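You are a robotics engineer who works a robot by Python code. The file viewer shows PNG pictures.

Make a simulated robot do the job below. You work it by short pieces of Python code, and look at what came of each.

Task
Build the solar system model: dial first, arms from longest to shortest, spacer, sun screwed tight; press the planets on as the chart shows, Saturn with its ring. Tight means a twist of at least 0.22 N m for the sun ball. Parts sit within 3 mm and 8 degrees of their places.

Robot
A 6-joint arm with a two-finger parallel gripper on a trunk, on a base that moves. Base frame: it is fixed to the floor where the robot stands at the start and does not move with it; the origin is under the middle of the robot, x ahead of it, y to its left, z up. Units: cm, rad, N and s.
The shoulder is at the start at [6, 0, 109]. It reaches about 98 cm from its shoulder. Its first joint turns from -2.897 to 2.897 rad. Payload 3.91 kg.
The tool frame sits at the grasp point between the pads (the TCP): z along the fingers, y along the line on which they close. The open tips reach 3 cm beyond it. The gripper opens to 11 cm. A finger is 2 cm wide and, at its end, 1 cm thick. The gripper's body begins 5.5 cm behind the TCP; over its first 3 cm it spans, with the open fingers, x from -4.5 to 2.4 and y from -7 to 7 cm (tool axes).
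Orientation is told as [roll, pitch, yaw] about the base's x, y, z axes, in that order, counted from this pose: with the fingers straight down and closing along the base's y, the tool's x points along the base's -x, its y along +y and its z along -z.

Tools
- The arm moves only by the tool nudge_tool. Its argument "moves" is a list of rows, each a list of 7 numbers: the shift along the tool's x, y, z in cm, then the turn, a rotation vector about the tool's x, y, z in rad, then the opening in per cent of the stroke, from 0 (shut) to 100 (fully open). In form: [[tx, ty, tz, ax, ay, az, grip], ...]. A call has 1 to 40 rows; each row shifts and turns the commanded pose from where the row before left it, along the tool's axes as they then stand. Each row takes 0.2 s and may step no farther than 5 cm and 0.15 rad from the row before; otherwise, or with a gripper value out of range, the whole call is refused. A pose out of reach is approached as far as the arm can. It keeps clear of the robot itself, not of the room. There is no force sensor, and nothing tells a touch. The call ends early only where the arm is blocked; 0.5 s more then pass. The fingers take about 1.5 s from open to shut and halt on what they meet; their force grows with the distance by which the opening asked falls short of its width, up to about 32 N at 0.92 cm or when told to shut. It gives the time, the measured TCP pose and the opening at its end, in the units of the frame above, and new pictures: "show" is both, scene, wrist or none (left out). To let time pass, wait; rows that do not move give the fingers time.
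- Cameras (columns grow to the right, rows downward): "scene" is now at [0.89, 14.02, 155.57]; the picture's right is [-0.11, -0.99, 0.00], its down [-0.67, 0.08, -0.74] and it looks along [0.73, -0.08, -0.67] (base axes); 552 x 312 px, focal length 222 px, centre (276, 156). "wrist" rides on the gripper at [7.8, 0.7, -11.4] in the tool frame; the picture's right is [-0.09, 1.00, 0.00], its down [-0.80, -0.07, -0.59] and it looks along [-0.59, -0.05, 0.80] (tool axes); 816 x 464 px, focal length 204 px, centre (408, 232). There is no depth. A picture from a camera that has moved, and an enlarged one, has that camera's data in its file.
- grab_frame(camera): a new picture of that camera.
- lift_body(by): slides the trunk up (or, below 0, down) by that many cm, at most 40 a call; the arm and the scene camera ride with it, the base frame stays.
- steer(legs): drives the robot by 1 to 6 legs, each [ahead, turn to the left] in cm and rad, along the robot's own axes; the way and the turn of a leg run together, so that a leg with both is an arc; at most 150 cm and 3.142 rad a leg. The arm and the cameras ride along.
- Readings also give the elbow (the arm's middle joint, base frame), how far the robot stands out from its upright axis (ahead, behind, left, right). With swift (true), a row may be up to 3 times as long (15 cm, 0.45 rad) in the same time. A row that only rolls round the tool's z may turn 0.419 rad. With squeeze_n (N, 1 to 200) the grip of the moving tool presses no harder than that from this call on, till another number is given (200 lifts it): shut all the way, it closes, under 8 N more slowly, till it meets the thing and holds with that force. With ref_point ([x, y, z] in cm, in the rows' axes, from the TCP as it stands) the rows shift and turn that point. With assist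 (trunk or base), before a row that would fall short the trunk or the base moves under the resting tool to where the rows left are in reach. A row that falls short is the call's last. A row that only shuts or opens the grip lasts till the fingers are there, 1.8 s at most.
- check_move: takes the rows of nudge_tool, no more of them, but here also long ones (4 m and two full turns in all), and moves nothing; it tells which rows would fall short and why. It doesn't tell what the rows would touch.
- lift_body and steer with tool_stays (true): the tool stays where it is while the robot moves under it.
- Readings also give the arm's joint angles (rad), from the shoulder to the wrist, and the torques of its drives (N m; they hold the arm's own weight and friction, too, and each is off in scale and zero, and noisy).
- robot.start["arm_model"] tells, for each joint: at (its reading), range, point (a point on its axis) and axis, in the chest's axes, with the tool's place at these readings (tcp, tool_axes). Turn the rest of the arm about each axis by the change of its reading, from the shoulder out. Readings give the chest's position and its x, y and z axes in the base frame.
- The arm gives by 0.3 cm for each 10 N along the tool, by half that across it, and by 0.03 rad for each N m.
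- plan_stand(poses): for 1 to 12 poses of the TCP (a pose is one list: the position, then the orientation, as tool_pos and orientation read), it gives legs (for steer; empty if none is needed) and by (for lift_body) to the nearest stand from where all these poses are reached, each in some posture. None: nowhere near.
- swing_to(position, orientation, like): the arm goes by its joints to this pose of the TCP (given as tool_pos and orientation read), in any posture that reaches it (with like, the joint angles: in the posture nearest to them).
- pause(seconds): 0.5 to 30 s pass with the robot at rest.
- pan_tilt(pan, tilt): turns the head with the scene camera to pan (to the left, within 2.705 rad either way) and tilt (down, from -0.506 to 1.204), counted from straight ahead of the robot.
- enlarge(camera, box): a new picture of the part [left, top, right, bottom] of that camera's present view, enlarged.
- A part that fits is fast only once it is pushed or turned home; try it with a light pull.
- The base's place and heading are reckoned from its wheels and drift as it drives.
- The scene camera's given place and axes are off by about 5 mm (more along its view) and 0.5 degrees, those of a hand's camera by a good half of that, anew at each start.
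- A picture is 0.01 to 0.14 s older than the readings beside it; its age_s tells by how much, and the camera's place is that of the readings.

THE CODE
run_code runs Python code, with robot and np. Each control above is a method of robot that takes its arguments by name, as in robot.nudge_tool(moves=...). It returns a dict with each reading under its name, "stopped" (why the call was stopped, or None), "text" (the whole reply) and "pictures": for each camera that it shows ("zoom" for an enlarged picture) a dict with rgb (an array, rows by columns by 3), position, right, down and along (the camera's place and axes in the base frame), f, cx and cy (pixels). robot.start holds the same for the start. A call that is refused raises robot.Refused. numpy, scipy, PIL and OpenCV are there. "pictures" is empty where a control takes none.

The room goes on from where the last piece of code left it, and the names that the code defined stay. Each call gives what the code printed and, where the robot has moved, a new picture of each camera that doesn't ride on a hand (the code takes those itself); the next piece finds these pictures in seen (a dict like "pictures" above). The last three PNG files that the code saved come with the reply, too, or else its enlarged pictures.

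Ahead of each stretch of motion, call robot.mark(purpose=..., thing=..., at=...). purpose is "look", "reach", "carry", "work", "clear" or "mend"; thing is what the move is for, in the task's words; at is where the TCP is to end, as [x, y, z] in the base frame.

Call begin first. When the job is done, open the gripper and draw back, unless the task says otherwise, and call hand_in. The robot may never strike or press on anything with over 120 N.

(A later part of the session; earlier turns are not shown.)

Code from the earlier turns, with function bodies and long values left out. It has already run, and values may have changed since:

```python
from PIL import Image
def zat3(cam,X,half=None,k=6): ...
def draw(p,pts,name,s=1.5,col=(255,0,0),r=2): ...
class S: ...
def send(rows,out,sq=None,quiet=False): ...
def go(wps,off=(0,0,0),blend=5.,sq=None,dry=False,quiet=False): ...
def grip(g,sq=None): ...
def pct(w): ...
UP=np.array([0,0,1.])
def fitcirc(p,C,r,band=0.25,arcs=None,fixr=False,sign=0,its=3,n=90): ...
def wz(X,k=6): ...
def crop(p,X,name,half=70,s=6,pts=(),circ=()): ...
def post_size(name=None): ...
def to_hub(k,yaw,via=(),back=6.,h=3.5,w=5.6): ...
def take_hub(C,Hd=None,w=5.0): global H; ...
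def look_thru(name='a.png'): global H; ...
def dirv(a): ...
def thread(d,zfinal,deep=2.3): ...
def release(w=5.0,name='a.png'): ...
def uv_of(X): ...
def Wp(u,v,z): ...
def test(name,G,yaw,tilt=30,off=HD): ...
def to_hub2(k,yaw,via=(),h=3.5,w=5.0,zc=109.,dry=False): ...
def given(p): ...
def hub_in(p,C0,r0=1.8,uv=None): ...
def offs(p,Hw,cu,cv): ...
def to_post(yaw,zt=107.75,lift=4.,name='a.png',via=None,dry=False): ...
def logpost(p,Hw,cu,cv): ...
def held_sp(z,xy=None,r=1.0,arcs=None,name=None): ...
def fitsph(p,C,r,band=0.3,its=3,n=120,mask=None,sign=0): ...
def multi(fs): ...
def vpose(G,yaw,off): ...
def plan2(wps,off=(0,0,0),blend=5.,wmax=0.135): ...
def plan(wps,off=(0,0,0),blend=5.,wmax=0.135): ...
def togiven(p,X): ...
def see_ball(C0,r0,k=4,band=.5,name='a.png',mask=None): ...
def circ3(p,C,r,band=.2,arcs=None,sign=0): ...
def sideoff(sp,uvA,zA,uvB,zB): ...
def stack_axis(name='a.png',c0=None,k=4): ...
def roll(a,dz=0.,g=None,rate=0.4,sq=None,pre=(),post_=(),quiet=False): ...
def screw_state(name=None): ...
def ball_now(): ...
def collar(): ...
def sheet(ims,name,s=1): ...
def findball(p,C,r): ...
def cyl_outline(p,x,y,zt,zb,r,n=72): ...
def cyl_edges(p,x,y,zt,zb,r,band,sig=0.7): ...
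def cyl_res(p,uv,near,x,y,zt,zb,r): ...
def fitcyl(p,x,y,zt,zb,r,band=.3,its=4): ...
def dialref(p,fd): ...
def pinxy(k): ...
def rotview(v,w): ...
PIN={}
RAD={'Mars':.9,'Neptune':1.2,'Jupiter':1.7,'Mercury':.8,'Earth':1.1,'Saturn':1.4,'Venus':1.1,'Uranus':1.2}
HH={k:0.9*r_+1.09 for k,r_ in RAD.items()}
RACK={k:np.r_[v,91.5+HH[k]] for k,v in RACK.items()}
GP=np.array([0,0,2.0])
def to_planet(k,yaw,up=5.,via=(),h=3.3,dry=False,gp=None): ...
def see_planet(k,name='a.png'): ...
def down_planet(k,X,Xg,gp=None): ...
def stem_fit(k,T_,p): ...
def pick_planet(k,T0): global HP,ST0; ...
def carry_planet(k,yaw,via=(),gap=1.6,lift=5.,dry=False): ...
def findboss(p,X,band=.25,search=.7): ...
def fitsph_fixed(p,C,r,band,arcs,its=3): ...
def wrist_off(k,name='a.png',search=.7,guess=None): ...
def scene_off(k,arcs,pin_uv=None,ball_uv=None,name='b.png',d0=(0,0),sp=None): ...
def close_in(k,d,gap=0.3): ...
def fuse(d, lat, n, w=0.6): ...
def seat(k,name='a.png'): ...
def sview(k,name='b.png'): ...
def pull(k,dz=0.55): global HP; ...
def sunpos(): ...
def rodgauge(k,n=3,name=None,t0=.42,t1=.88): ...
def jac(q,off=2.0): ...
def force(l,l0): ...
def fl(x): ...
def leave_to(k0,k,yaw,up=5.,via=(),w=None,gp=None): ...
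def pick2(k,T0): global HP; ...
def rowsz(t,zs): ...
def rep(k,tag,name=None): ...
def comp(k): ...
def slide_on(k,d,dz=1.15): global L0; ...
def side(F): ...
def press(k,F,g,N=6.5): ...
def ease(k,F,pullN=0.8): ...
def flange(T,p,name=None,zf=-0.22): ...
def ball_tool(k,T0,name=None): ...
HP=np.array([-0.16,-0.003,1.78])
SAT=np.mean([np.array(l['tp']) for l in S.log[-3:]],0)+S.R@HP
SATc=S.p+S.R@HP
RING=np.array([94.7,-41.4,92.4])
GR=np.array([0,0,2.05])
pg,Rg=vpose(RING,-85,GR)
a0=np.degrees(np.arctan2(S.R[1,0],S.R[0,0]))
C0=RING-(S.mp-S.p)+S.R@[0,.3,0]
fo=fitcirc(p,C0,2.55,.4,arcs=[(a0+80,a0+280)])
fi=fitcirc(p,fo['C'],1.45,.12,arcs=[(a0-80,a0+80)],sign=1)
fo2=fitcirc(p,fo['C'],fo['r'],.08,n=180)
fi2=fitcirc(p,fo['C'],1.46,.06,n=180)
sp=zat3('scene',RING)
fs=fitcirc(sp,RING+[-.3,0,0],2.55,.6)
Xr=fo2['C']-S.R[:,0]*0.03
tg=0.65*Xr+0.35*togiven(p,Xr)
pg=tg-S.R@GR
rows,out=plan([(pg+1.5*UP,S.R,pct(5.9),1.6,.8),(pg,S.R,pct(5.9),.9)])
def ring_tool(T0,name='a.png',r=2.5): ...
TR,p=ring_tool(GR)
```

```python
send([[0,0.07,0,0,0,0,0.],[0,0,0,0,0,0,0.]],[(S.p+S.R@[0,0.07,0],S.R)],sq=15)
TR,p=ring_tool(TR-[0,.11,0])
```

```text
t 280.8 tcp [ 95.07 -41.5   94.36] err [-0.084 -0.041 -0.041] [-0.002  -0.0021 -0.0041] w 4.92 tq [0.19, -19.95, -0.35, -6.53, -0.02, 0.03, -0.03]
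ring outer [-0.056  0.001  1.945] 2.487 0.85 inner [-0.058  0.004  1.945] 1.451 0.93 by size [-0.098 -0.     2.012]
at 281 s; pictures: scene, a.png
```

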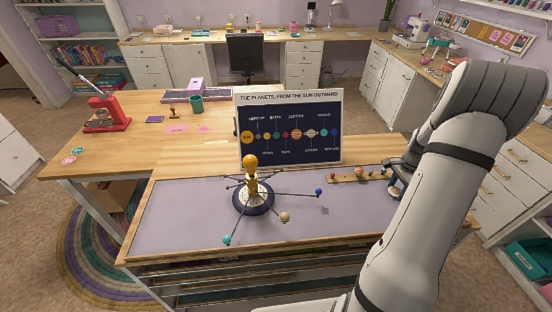

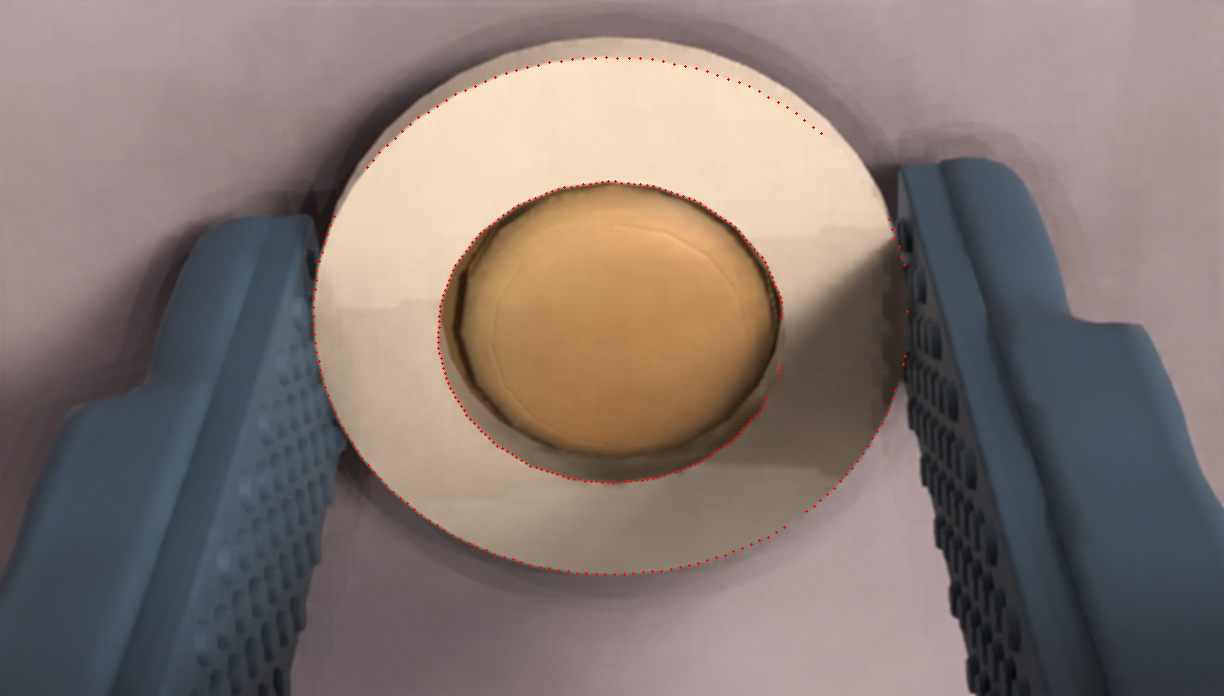

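```python
HP=np.array([-0.1,0,2.02])
SG=np.r_[(SAT[:2]+SATc[:2])/2,99.0];RT=SG+UP*0.17
robot.mark(purpose='carry',thing="Saturn's ring",at=fl(RT-S.R@HP))
R=S.R
go([(S.p+1.2*UP,R,0,.9,.3),(S.p+10*UP,R,0,2.8,4.),(RT+5*UP-R@HP,R,0,4.,2.),(RT+1.35*UP-R@HP,R,0,1.2)],HP)
TR,p=ring_tool(HP,'a.png');sp=zat3('scene',SG);crop(sp,SG,'b.png',half=75,s=6)
```

```text
rows 19 ik err 0.00 limit margin 0.14 min j6 0.70 max dq 0.12 end q [-0.24  0.02  0.    2.42 -0.    0.7   1.75]
t 285.0 tcp [ 70.85  -6.15 102.29] err [ 0.26   0.084 -0.246] [-0.0028 -0.0015 -0.0057] w 4.92 tq [0.22, -9.52, -0.29, -6.55, -0.05, 0.14, -0.03]
ring outer [-0.099  0.     2.02 ] 2.5 0.88 inner [-0.104  0.     2.02 ] 1.458 0.86 by size [-0.103  0.     2.019]
at 285 s; pictures: scene, a.png, b.png
```

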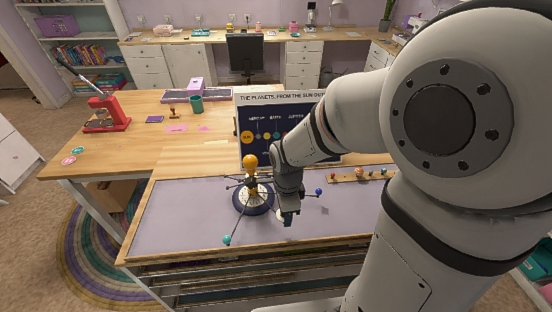

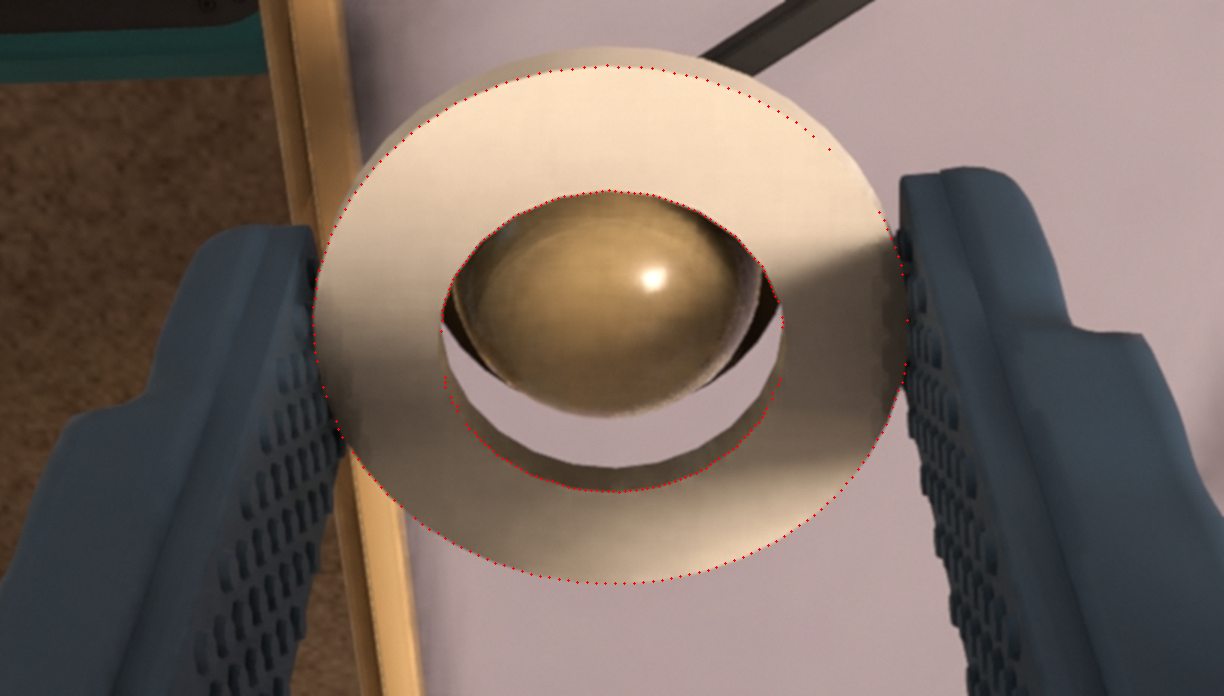

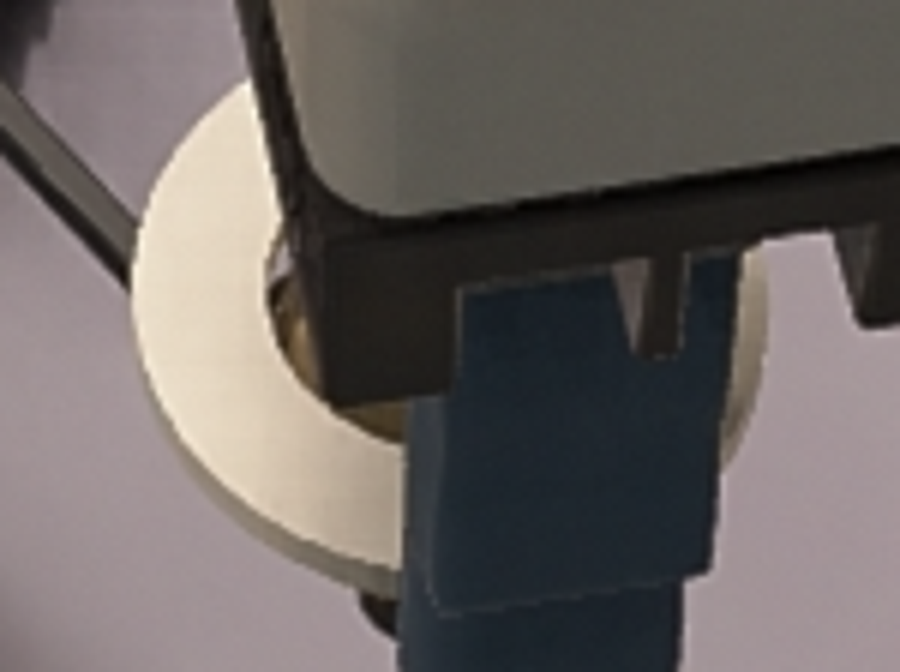

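```python
def sat_off(name='a.png',arcs=[(10,170)]):
    X=S.p+S.R@HP;z=98.97-(S.mp-S.p)[2]*0.6;g=np.r_[X[:2],z];p=wz(X,6)
    f=fitsph_fixed(p,g,1.4*.995,.2,arcs);A=f['o']+f['d']*(z-f['o'][2])/f['d'][2]
    f=fitsph_fixed(p,A,1.4*.995,.07,arcs);A=f['o']+f['d']*(z-f['o'][2])/f['d'][2]
    d=(A-X)[:2];print('inl %.2f'%f['inl'],'offset',d.round(3),'tool',(S.R.T@(A-X)).round(3))
    if name: draw(p,f['pts'],name,s=1.5,r=1)
    return d
d=sat_off()
```

```text
inl 0.44 offset [-0.103  0.051] tool [ 0.089 -0.073  1.402]
at 285 s; pictures: a.png
```

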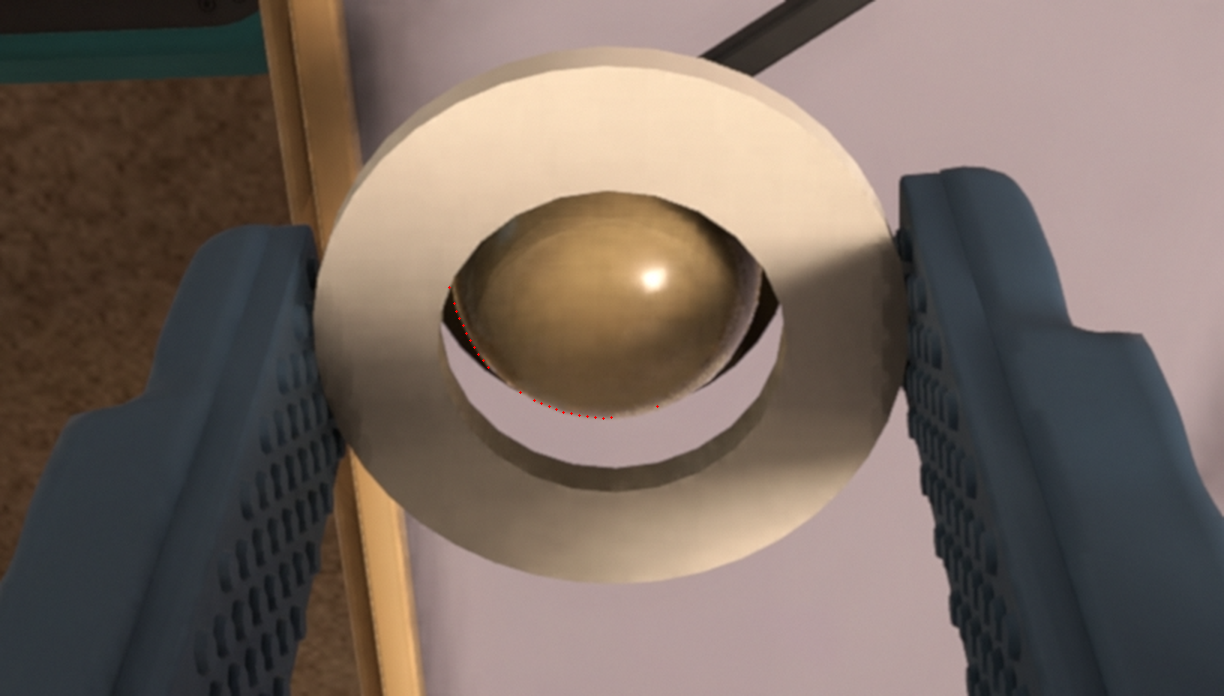

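```python
X=S.p+S.R@HP;p=wz(X,6);z=98.97-(S.mp-S.p)[2]*0.6-0.23
fc=fitcirc(p,np.r_[X[:2]+d,z],1.68,.15,arcs=[(a0+118,a0+142),(a0+218,a0+242)],fixr=True,sign=1,n=360)
d2=(fc['C']-X)[:2];print('flange says',d2.round(3),fc['inl']);assert np.linalg.norm(d2-d)<.15
L0=S.log[-1];robot.mark(purpose='work',thing="Saturn's ring",at=fl(S.p-UP*1.25))
rowsz(0.6*(d+d2)/2,[-.2,-.4,-.35,-.22]);F=force(S.log[-1],L0);print(S.p,S.mp,F.round(1))
TR,p=ring_tool(HP,None);d=sat_off('a.png',[(200,340)])
```

```text
flange says [-0.06   0.008] 1.0
[ 70.54271257  -6.21802904 101.37      ] [ 70.53064503  -6.09199413 101.22407729] [ 2.1 -0.7  2.7]
ring outer [-0.099  0.002  2.02 ] 2.5 0.88 inner [-0.106  0.003  2.02 ] 1.461 0.79 by size [-0.107  0.003  2.02 ]
inl 0.36 offset [ 0.054 -0.206] tool [-0.21  -0.036  0.292]
at 286 s; pictures: scene, a.png
```

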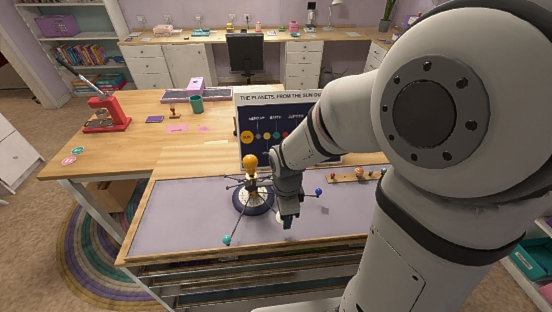

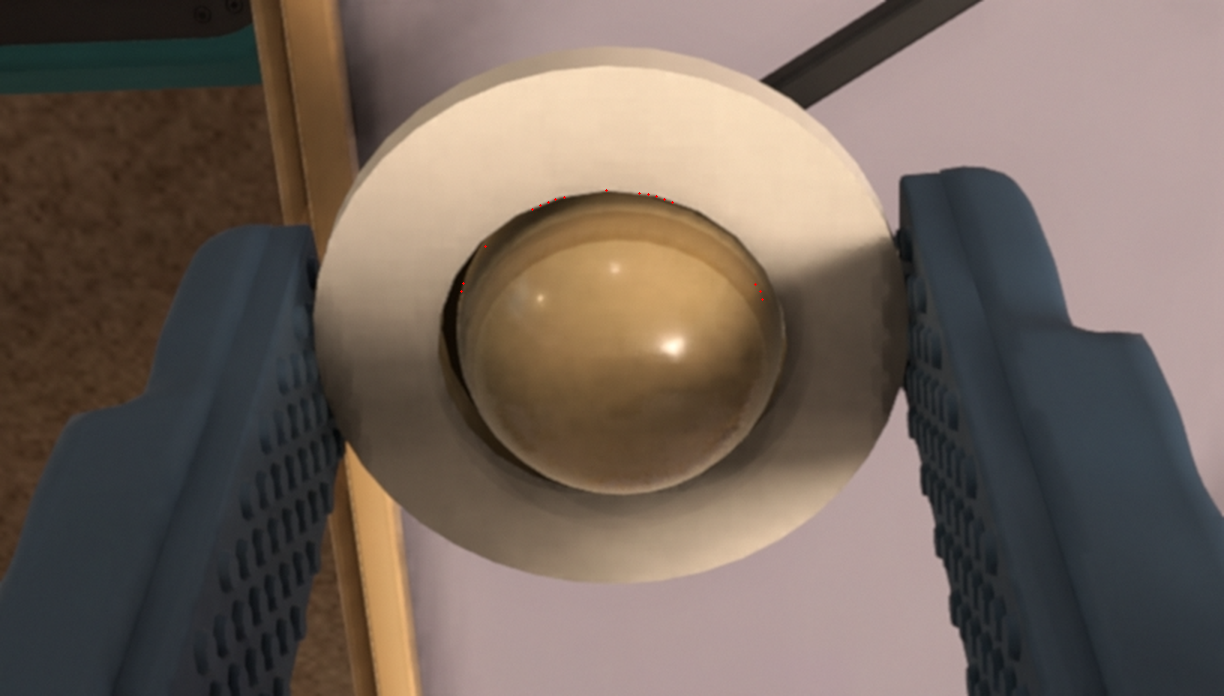

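```python
def sat_rel(name='a.png'):
    X=S.p+S.R@HP;p=wz(X,6);g=X-UP*.25+S.R[:,1]*.05
    f=fitsph_fixed(p,g,1.4*.995,.12,[(5,175)]);f=fitsph_fixed(p,f['o']+f['d']*f['D'],1.4*.995,.05,[(5,175)])
    dt=S.R.T@f['d'];ot=S.R.T@(f['o']-S.p);B=ot+dt*(HP[0]-ot[0])/dt[0]
    print('ball centre below ring top %.2f, side %.2f, inl %.2f'%(B[2]-HP[2],B[1]-HP[1],f['inl']))
    if name: draw(p,f['pts'],name,s=1.5,r=1)
    return B-HP
sat_rel(None)
rowsz(S.R[:2,1]*0.06,[-.14,-.1]);F=force(S.log[-1],L0);print(S.p,S.mp,F.round(1));sat_rel()
```

```text
ball centre below ring top 0.30, side 0.08, inl 0.96
[ 70.59733194  -6.1931951  101.13      ] [ 70.76025792  -6.12268962 101.1025912 ] [-1.6 -0.6  7.9]
ball centre below ring top 0.20, side 0.03, inl 0.96
at 287 s; pictures: scene, a.png
```

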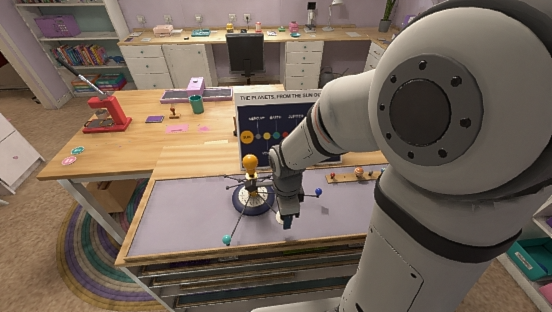

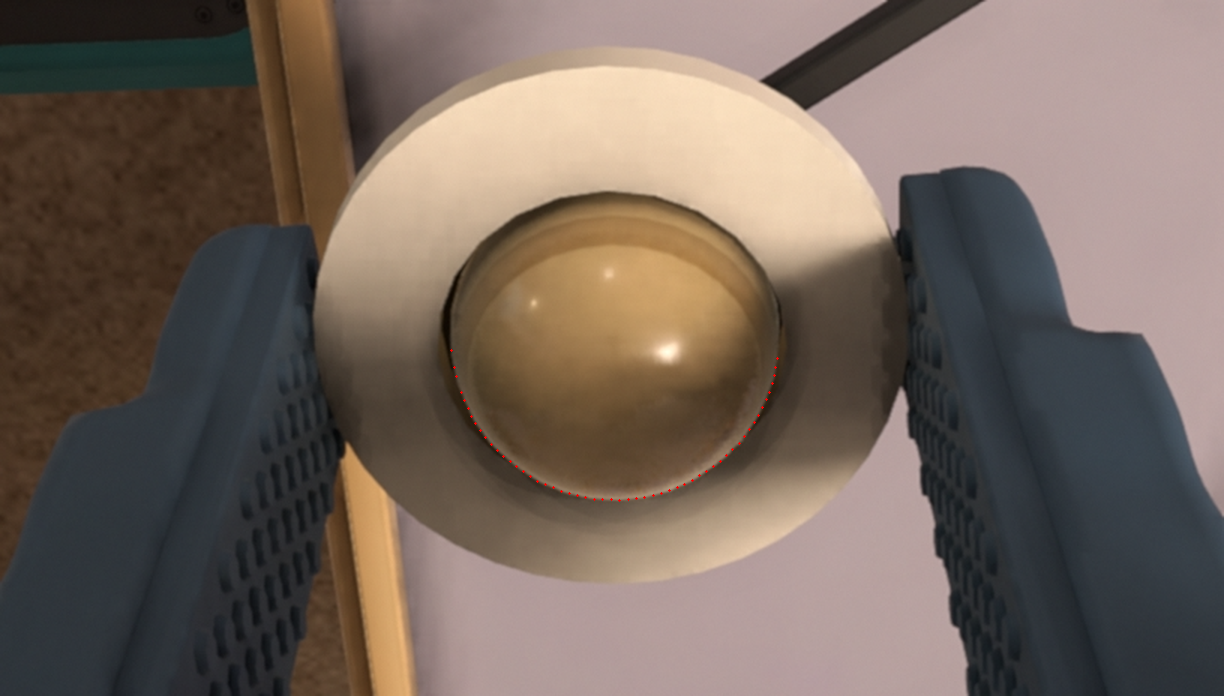

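```python
rowsz(side(F),[.21,.14]);F=force(S.log[-1],L0);print(S.p,S.mp,F.round(1),S.log[-1]['tq'],L0['tq']);sat_rel()
```

```text
[ 70.58393333  -6.20485158 101.48      ] [ 70.57282986  -6.18286729 101.37600131] [-0.5 -0.6  1.8] [0.35, -9.3, -0.35, -6.35, 0.05, -0.04, -0.03] [0.22, -9.52, -0.29, -6.55, -0.05, 0.14, -0.03]
ball centre below ring top 0.38, side 0.04, inl 0.96
at 287 s; pictures: scene, a.png
```

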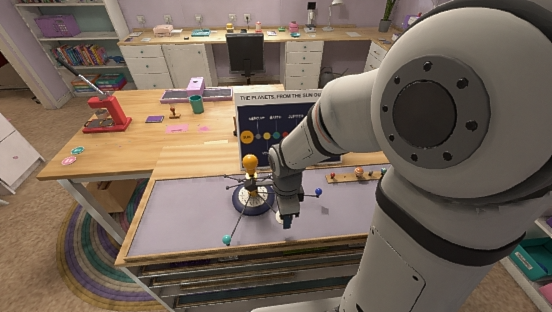

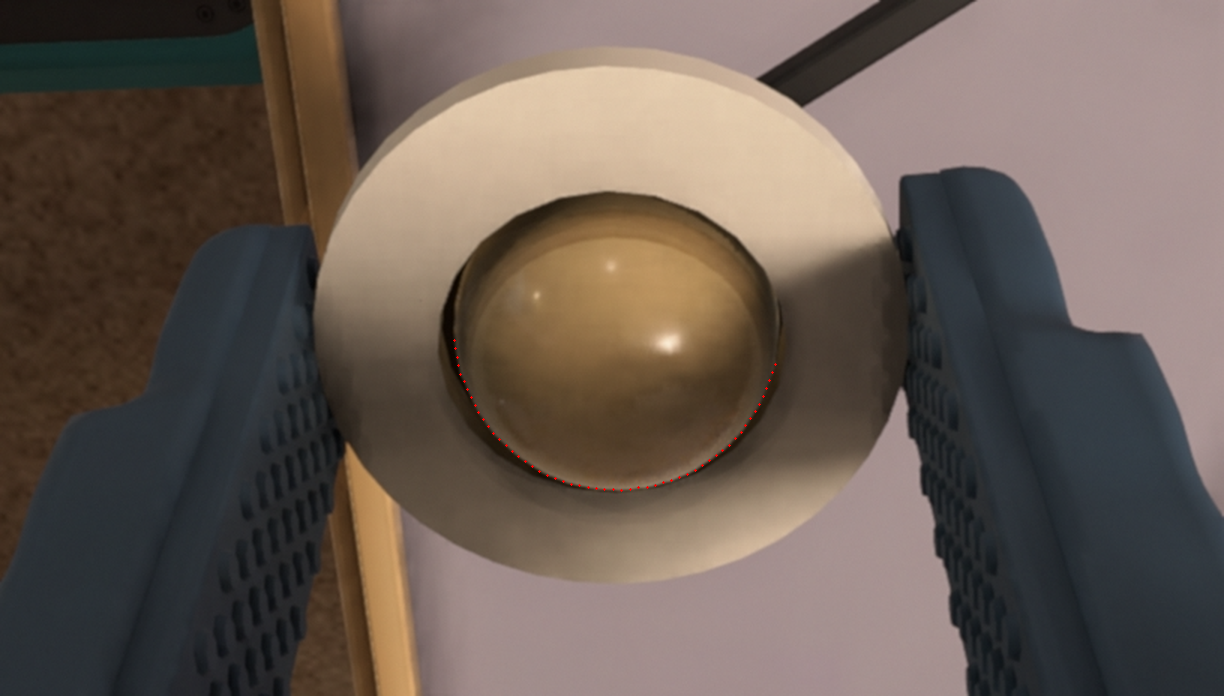

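```python
robot.mark(purpose='mend',thing="Saturn's ring",at=fl(S.p-UP*0.3))
zs=[.5,.9,.6,0,-.4,-.6,-.45]
rowsz(S.R[:2,1]*0.02,zs);print(S.p,S.mp,force(S.log[-1],L0).round(1));L1=S.log[-1]
TR,p=ring_tool(HP,None);d=sat_off('a.png')
```

```text
[ 70.60213979  -6.1965736  102.03      ] [ 70.58714901  -6.00237573 101.78231346] [-0.9 -0.1  2.9]
ring outer [-0.099  0.     2.02 ] 2.499 0.88 inner [-0.103 -0.001  2.02 ] 1.457 0.98 by size [-0.105 -0.001  2.024]
inl 0.54 offset [-0.002 -0.139] tool [-0.126 -0.06   0.891]
at 289 s; pictures: scene, a.png
```

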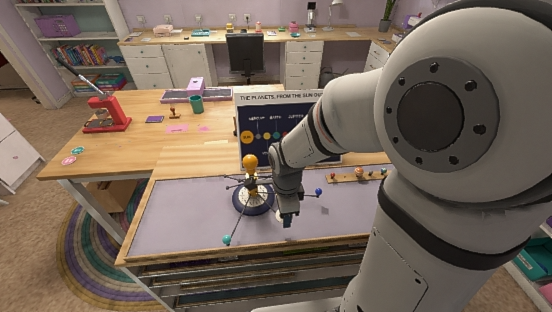

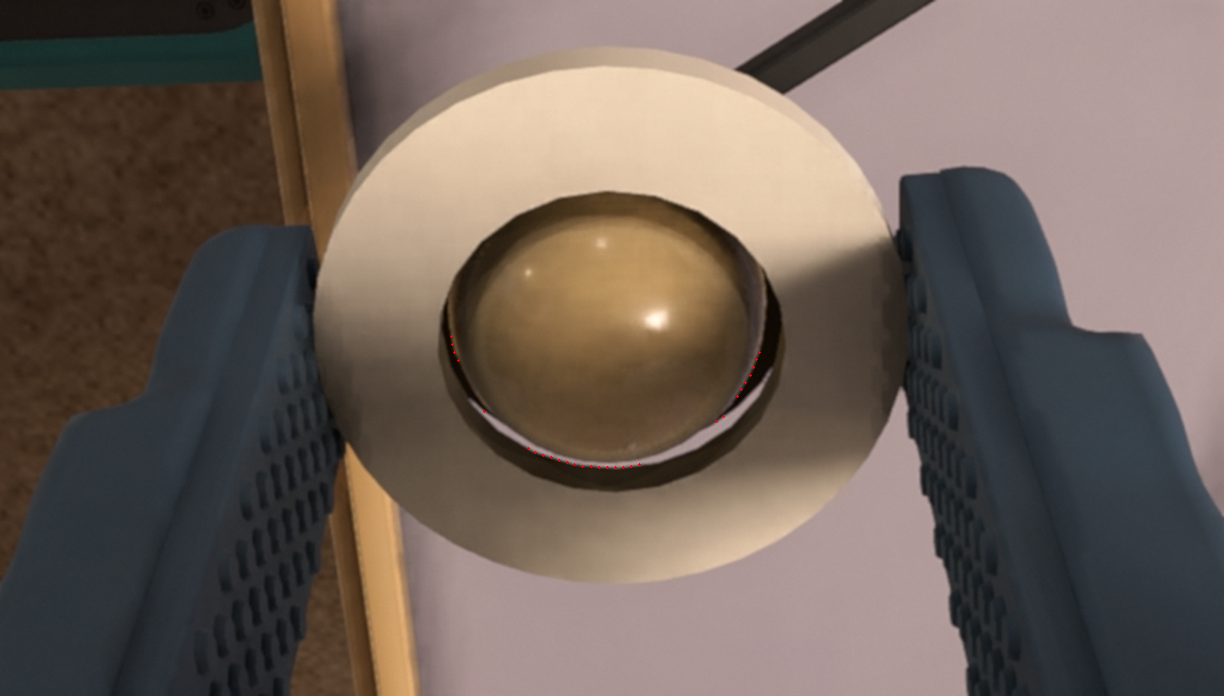

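```python
rowsz(S.R[:2,1]*-0.025,[-.25,-.35,-.25,-.17,-.1]);F=force(S.log[-1],L1);print(S.p,S.mp,F.round(1),S.log[-1]['tq'],L1['tq']);sat_rel();TR,p=ring_tool(HP,None)
```

```text
[ 70.57938172  -6.20692108 100.91      ] [ 70.52515397  -6.13960067 100.88449101] [ 0.3 -0.5  8.6] [0.36, -5.96, -0.28, -3.98, 0.04, -0.02, -0.08] [0.69, -8.78, -0.59, -6.2, -0.02, -0.07, -0.08]
ball centre below ring top 0.18, side 0.03, inl 0.93
ring outer [-0.118 -0.002  2.02 ] 2.503 0.88 inner [-0.127 -0.005  2.02 ] 1.463 0.59 by size [-0.118 -0.005  2.004]
at 290 s; pictures: scene, a.png
```

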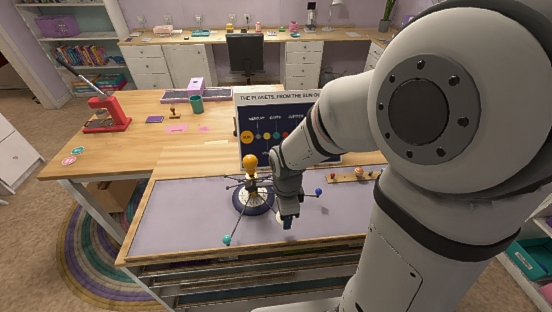

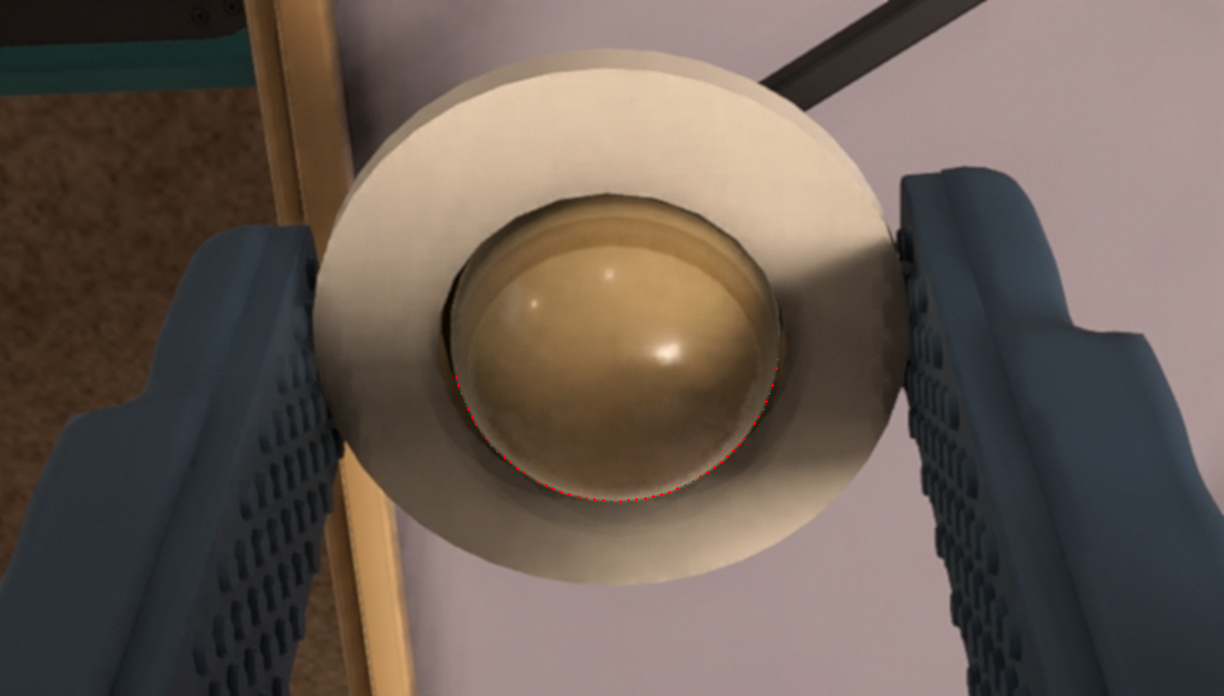

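```python
rowsz(side(F),[.21,.12]);F=force(S.log[-1],L1);print(S.p,S.mp,F.round(1),S.log[-1]['tq']);sat_rel();TR,p=ring_tool(HP,None)
```

```text
[ 70.58411554  -6.21062831 101.24      ] [ 70.55343074  -6.17910496 101.10662468] [ 0.5 -0.2  0.9] [0.45, -8.79, -0.26, -5.67, 0.0, -0.01, -0.05]
ball centre below ring top 0.17, side 0.03, inl 0.96
ring outer [-0.126  0.002  2.02 ] 2.506 0.86 inner [-0.135 -0.004  2.02 ] 1.465 0.59 by size [-0.117 -0.002  1.989]
at 291 s; pictures: scene, a.png
```

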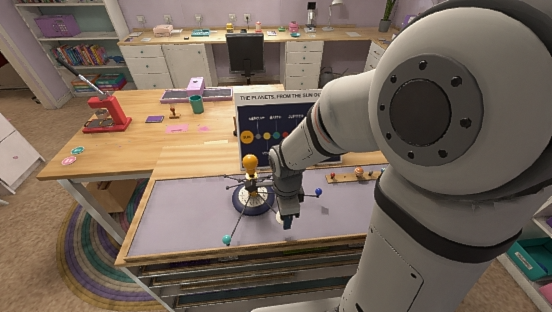

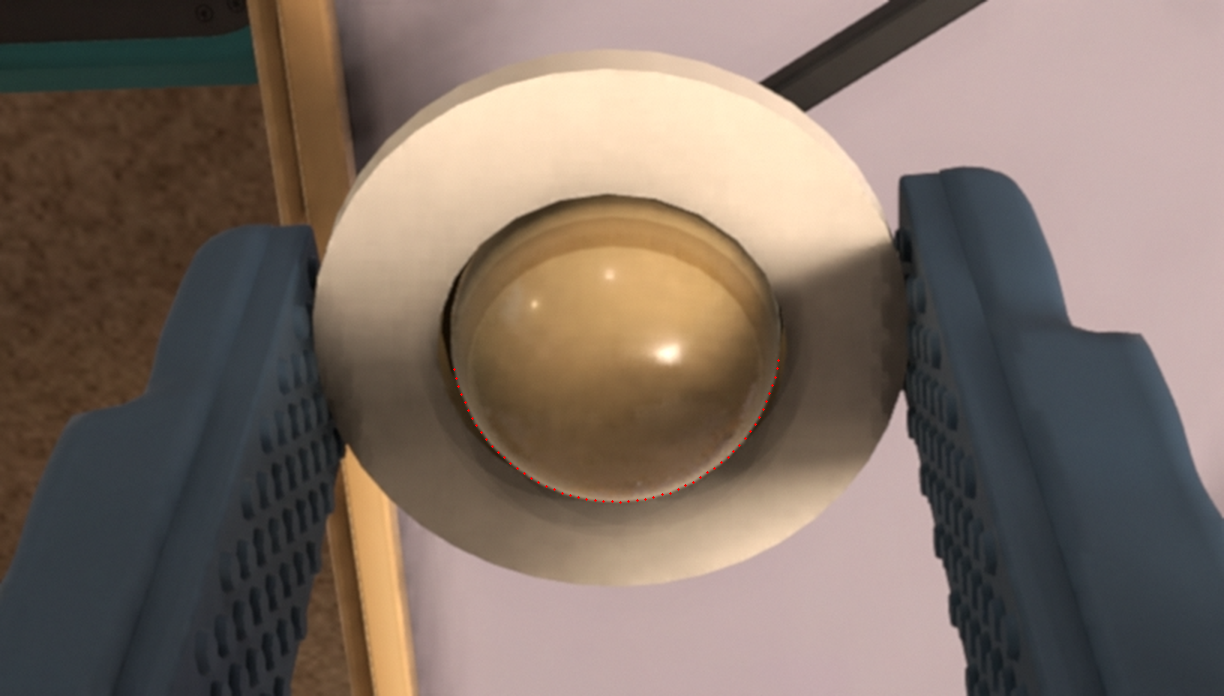

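```python
rowsz(np.zeros(2),[.11]);F=force(S.log[-1],L1);print(S.p,S.mp,F.round(1),S.log[-1]['tq']);sat_rel();TR,p=ring_tool(HP,None)
```

```text
[ 70.58411554  -6.21062831 101.35      ] [ 70.5728192   -6.17094927 101.08389087] [ 0.8 -0.6 -1.8] [0.2, -9.4, -0.22, -6.33, 0.05, 0.06, -0.08]
ball centre below ring top 0.27, side 0.04, inl 0.95
ring outer [-0.127  0.001  2.02 ] 2.506 0.88 inner [-0.127 -0.007  2.02 ] 1.458 0.69 by size [-0.107 -0.005  1.986]
at 292 s; pictures: scene, a.png
```

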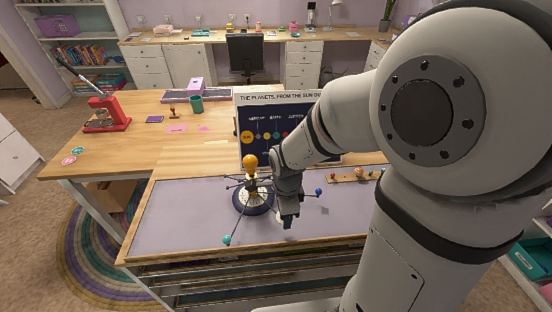

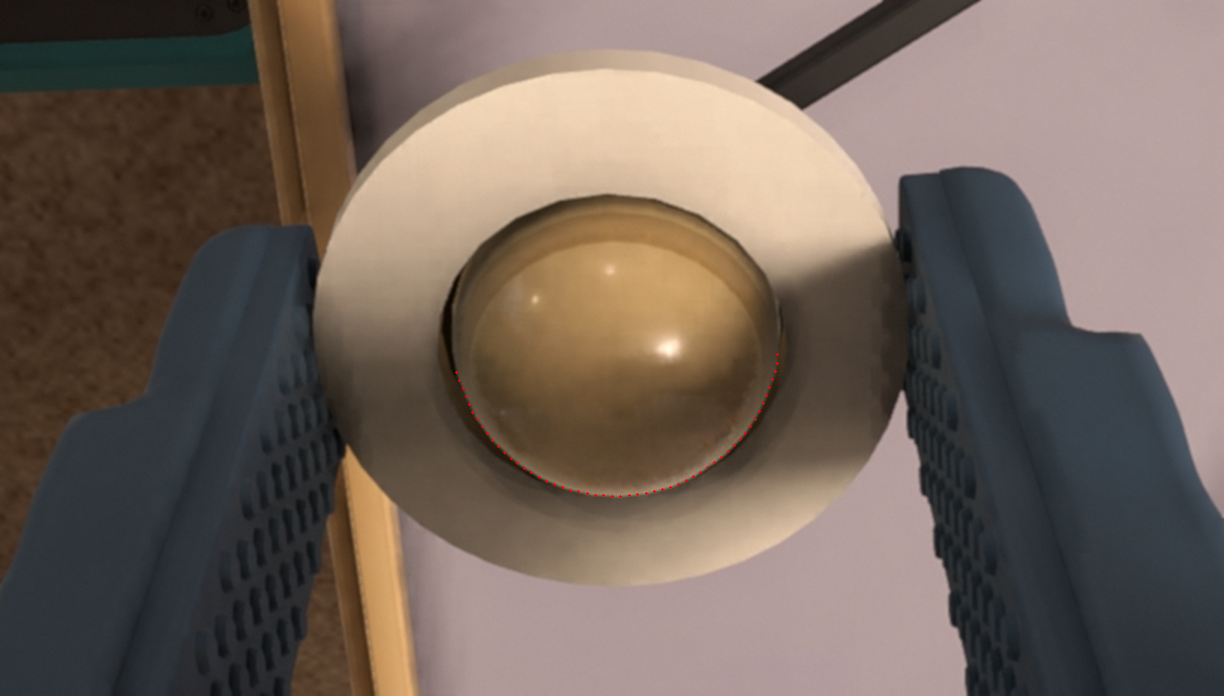

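```python
robot.mark(purpose='mend',thing="Saturn's ring",at=fl(S.p-UP*0.3))
zs=[.5,.9,.6,0,-.45,-.75,-.55,-.4,-.28,-.17]
rows=[[*map(float,S.R.T@(UP*z)),0,0,0,0.] for z in zs]
send(rows,[(S.p+UP*sum(zs),S.R)],sq=30)
F=force(S.log[-1],L1);print(S.p,S.mp,F.round(1),S.log[-1]['tq']);sat_rel();TR,p=ring_tool(HP,None)
```

```text
t 294.0 tcp [ 70.62  -6.16 100.94] err [0.035 0.049 0.194] [-0.001  -0.0036 -0.0065] w 4.88 tq [0.24, -5.09, -0.3, -3.02, 0.05, -0.15, -0.01]
[ 70.58411554  -6.21062831 100.75      ] [ 70.61881032  -6.16206573 100.94430616] [-0.1 -0.7 12.7] [0.24, -5.09, -0.3, -3.02, 0.05, -0.15, -0.01]
ball centre below ring top 0.25, side 0.03, inl 0.95
ring outer [-0.126  0.001  2.02 ] 2.506 0.85 inner [-0.131 -0.001  2.02 ] 1.464 0.65 by size [-0.113  0.     1.989]
at 294 s; pictures: scene, a.png
```

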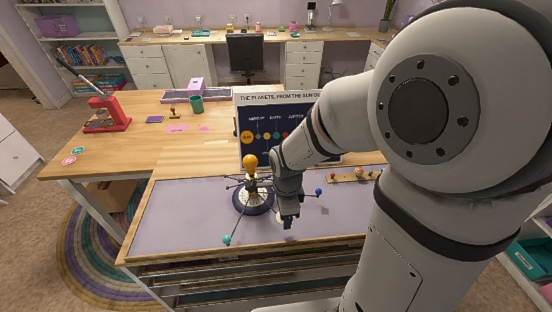

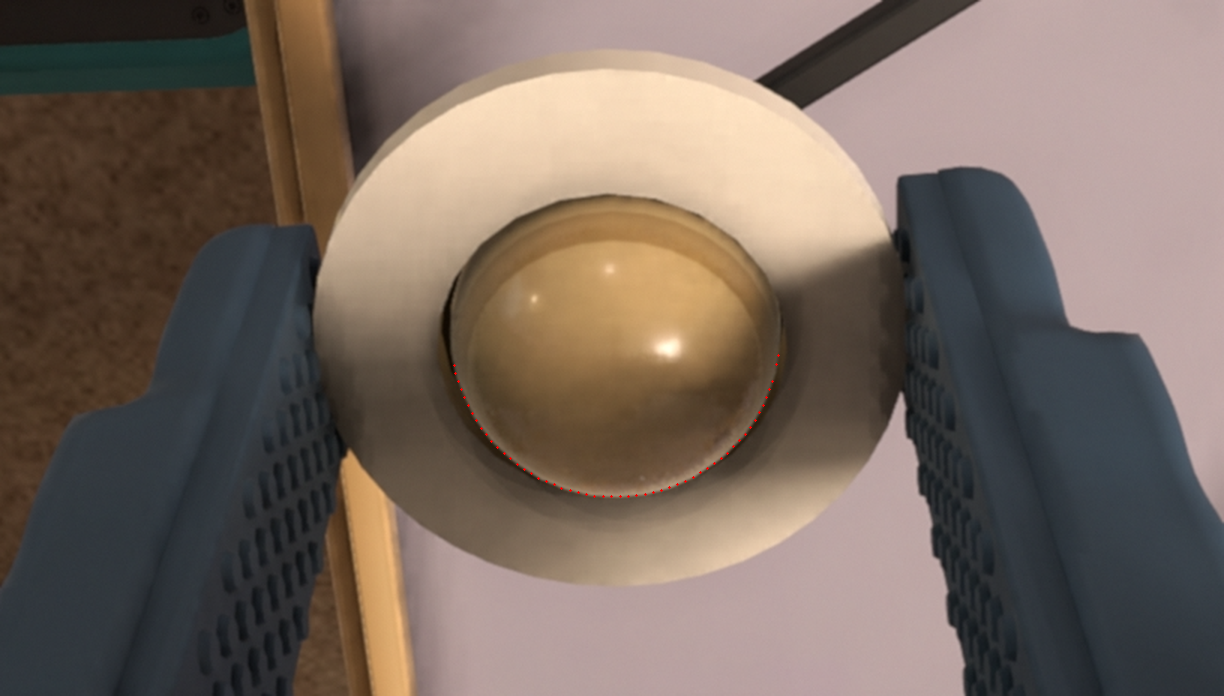

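```python
robot.mark(purpose='clear',thing="Saturn's ring",at=fl(S.p+UP*.3))
send([[*map(float,S.R.T@(UP*.3)),0,0,0,0.],[0,0,0,0,0,0,pct(6.2)]],[(S.p+UP*.3,S.R)],sq=200)
sat_rel('c.png')
robot.mark(purpose='reach',thing='Jupiter',at=fl(vpose(RACK['Jupiter'],-85,GP)[0]))
to_planet('Jupiter',-85,up=5.5);X,Xg=see_planet('Jupiter');sview('Saturn')
```

```text
t 294.9 tcp [ 70.68  -6.19 100.91] err [ 0.096  0.024 -0.138] [-0.0023 -0.0027 -0.0063] w 6.15 tq [0.46, -9.87, -0.3, -6.26, -0.03, -0.04, -0.07]
ball centre below ring top 0.01, side 0.06, inl 0.63
rows 14 ik err 0.00 limit margin 0.14 min j6 0.69 max dq 0.12 end q [0.45 0.56 0.   1.72 0.   0.87 1.07]
t 298.2 tcp [ 99.56 -28.43  99.25] err [-0.158 -0.083 -0.169] [ 0.0024 -0.0003 -0.0065] w 4.68 tq [0.03, -21.11, -0.4, -7.0, -0.03, -0.06, 0.01]
Jupiter inl 0.68 by size [ 99.93 -28.66  94.12] by height [ 99.9  -28.58  94.29] given [ 99.77 -28.7   93.95]
at 298 s; pictures: scene, c.png, a.png, b.png
```

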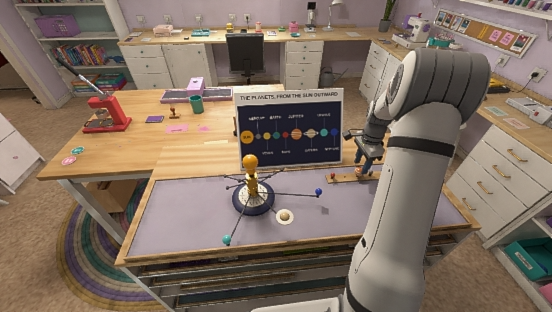

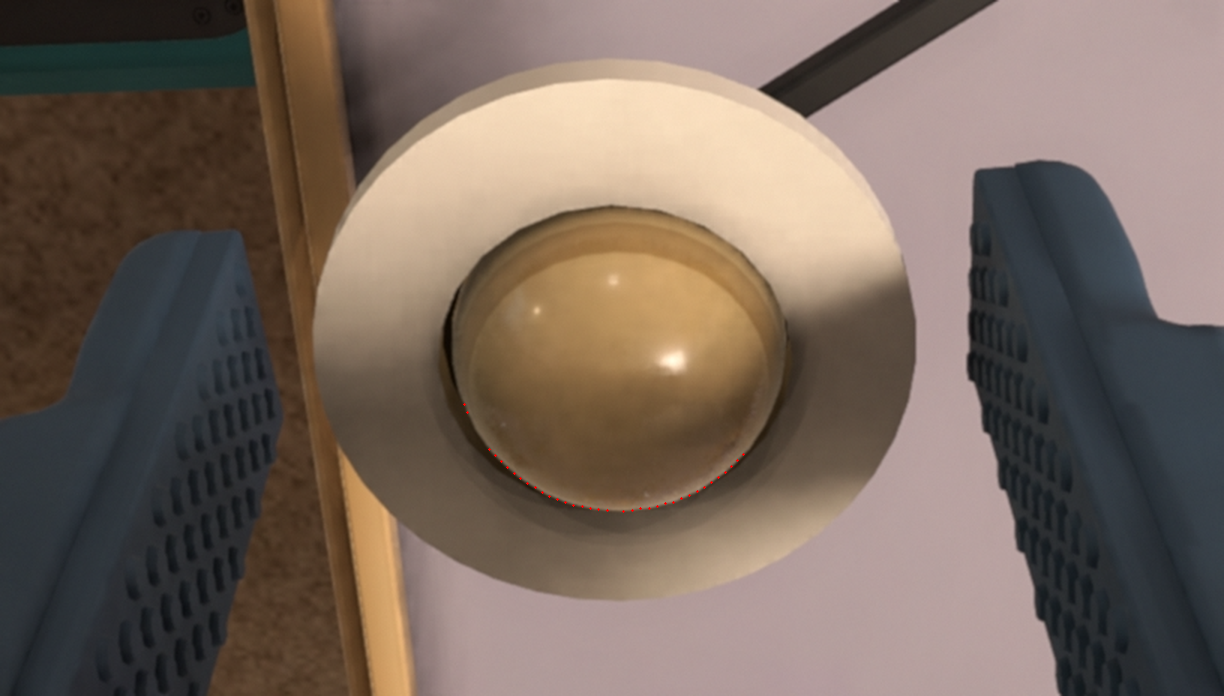

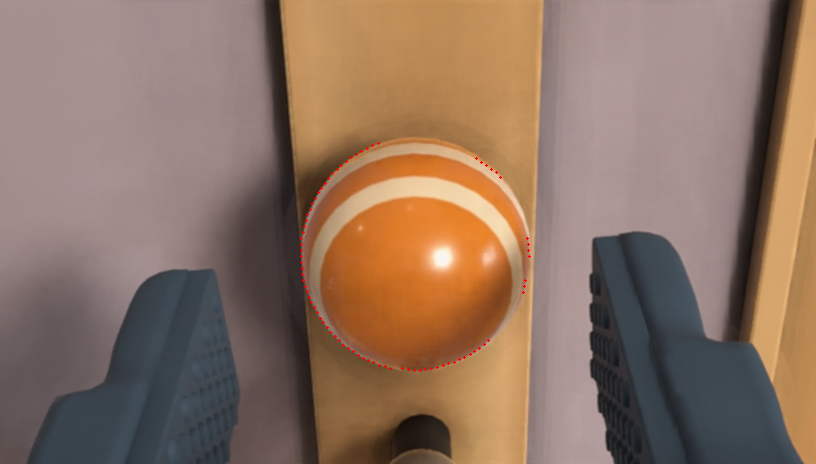

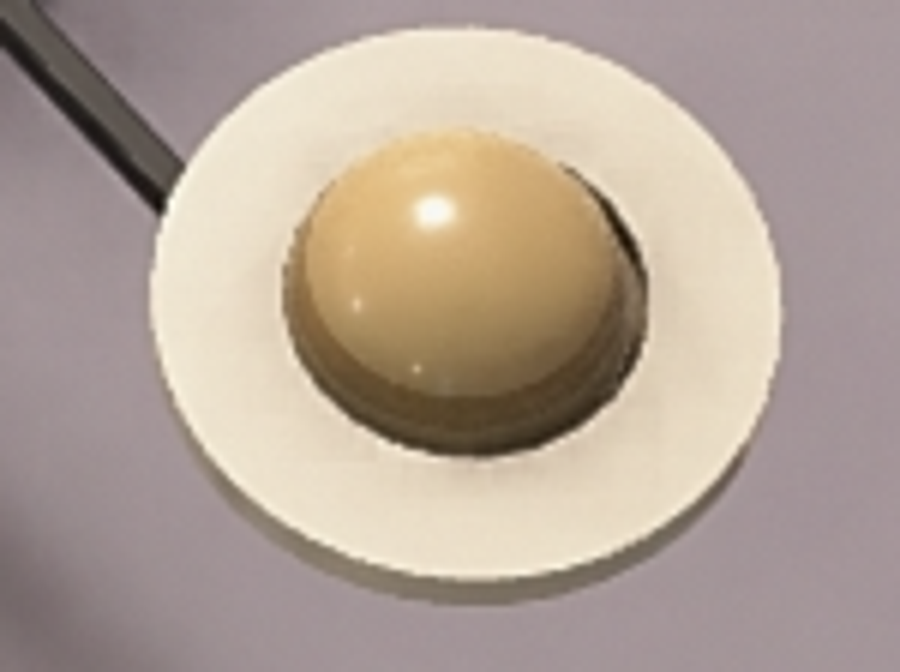

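```python
T_,f,p=down_planet('Jupiter',X,Xg)
```

```text
t 299.6 tcp [ 99.84 -28.48  96.11] err [-0.015  0.154 -0.034] [ 0.0005  0.0012 -0.0037] w 4.31 tq [0.56, -20.73, -0.28, -6.48, -0.01, -0.05, -0.08]
Jupiter inl 0.88 in tool by size [0.028 0.044 2.03 ] by rack height [0.05  0.046 1.992]
at 300 s; pictures: scene, a.png
```

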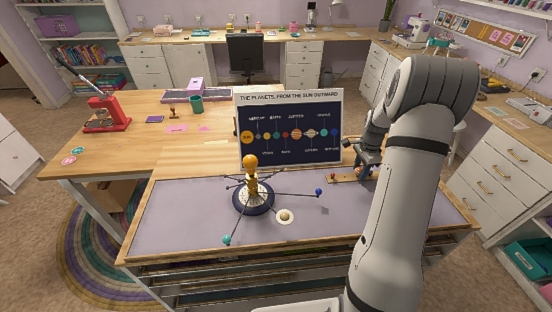

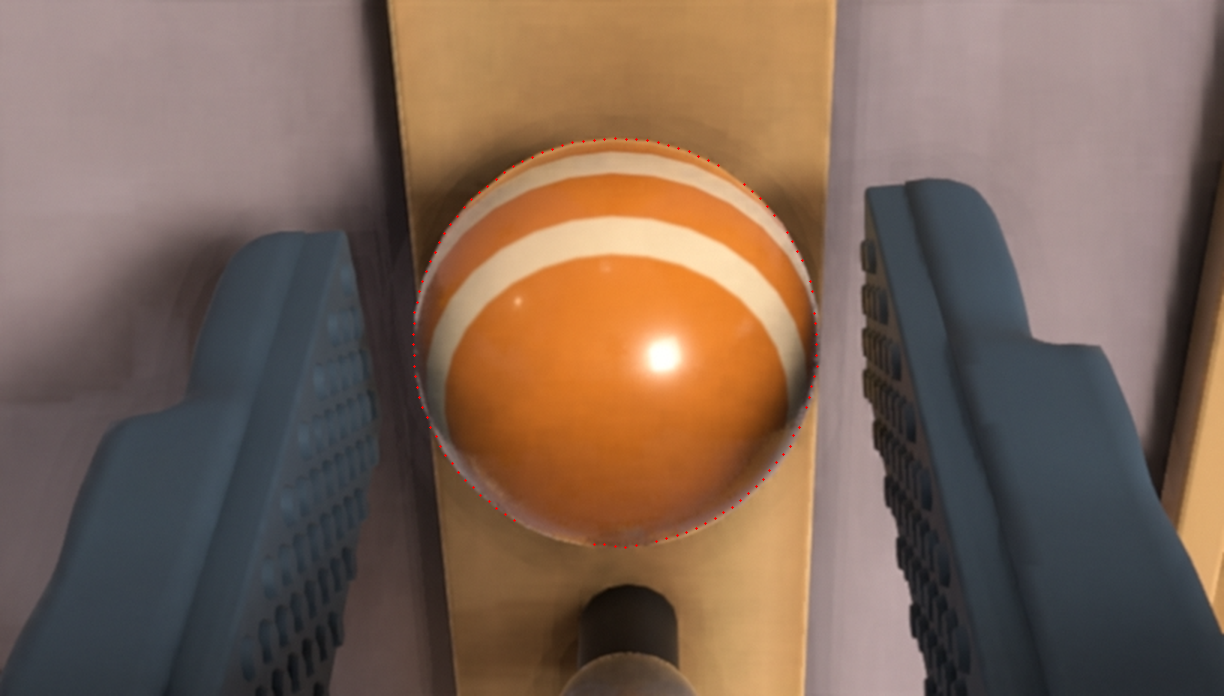

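```python
def pick3(k,T0):
    global HP
    r=grip(0,sq=20);assert abs(r['width']-2*RAD[k])<0.35,r['width']
    X0=S.p+S.R@np.r_[T0[0],0,T0[2]];p=wz(X0,6);f=fitsph(p,X0,RAD[k]*.995,.12);f=fitsph(p,f['o']+f['d']*f['D'],f['D']*np.sin(f['al']),.06)
    T1=S.R.T@(f['o']+f['d']*RAD[k]*.995/np.sin(f['al'])-S.p);dt=S.R.T@f['d'];ot=S.R.T@(f['o']-S.p)
    zr=(S.p[2]+(S.mp-S.p)[2]*.7+.03)-RACK[k][2];z=(T0[2]*1.5+T1[2]+zr)/3.5
    HP=ot+dt*(z-ot[2])/dt[2];print('inl %.2f'%f['inl'],'by size',T1.round(3),'z by rack %.2f'%zr,'HP',HP.round(3))
    draw(p,f['pts'],'c.png',s=1.,r=1)
    if k!='Jupiter': stem_fit(k,HP,p)
pick3('Jupiter',T_)
robot.mark(purpose='carry',thing='Jupiter',at=fl(PIN['Jupiter']+UP*(HH['Jupiter']+HP[2])))
carry_planet('Jupiter',-85,lift=8.5,gap=1.8)
Tn,f,p=ball_tool('Jupiter',HP)
d,f,p=wrist_off('Jupiter');sview('Jupiter')
```

```text
t 300.8 tcp [ 99.87 -28.47  96.07] err [ 0.014  0.161 -0.074] [ 0.0001  0.0022 -0.0036] w 3.23 tq [0.21, -20.62, -0.39, -7.08, -0.01, 0.03, -0.04]
inl 0.79 by size [ 0.049 -0.004  1.965] z by rack 2.00 HP [ 0.026 -0.006  2.004]
rows 15 ik err 0.00 limit margin 0.76 min j6 0.81 max dq 0.08 end q [-0.1   0.4   0.    1.81 -0.    0.94  1.62]
t 304.1 tcp [ 90.4   -1.04 104.84] err [ 0.001 -0.146 -0.146] [-0.0015  0.0008 -0.0054] w 3.23 tq [0.64, -18.37, -0.38, -7.83, 0.09, -0.02, -0.09]
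Jupiter inl 0.68 in tool by size [-0.01  -0.008  2.053] by rack height 
boss inl 0.83 size -0.007 offset world [-0.106  0.068] tool [ 0.106 -0.068] foot gap to pin tip 1.71 pin given [90.27 -0.94 97.68]
at 304 s; pictures: scene, c.png, a.png, b.png
```

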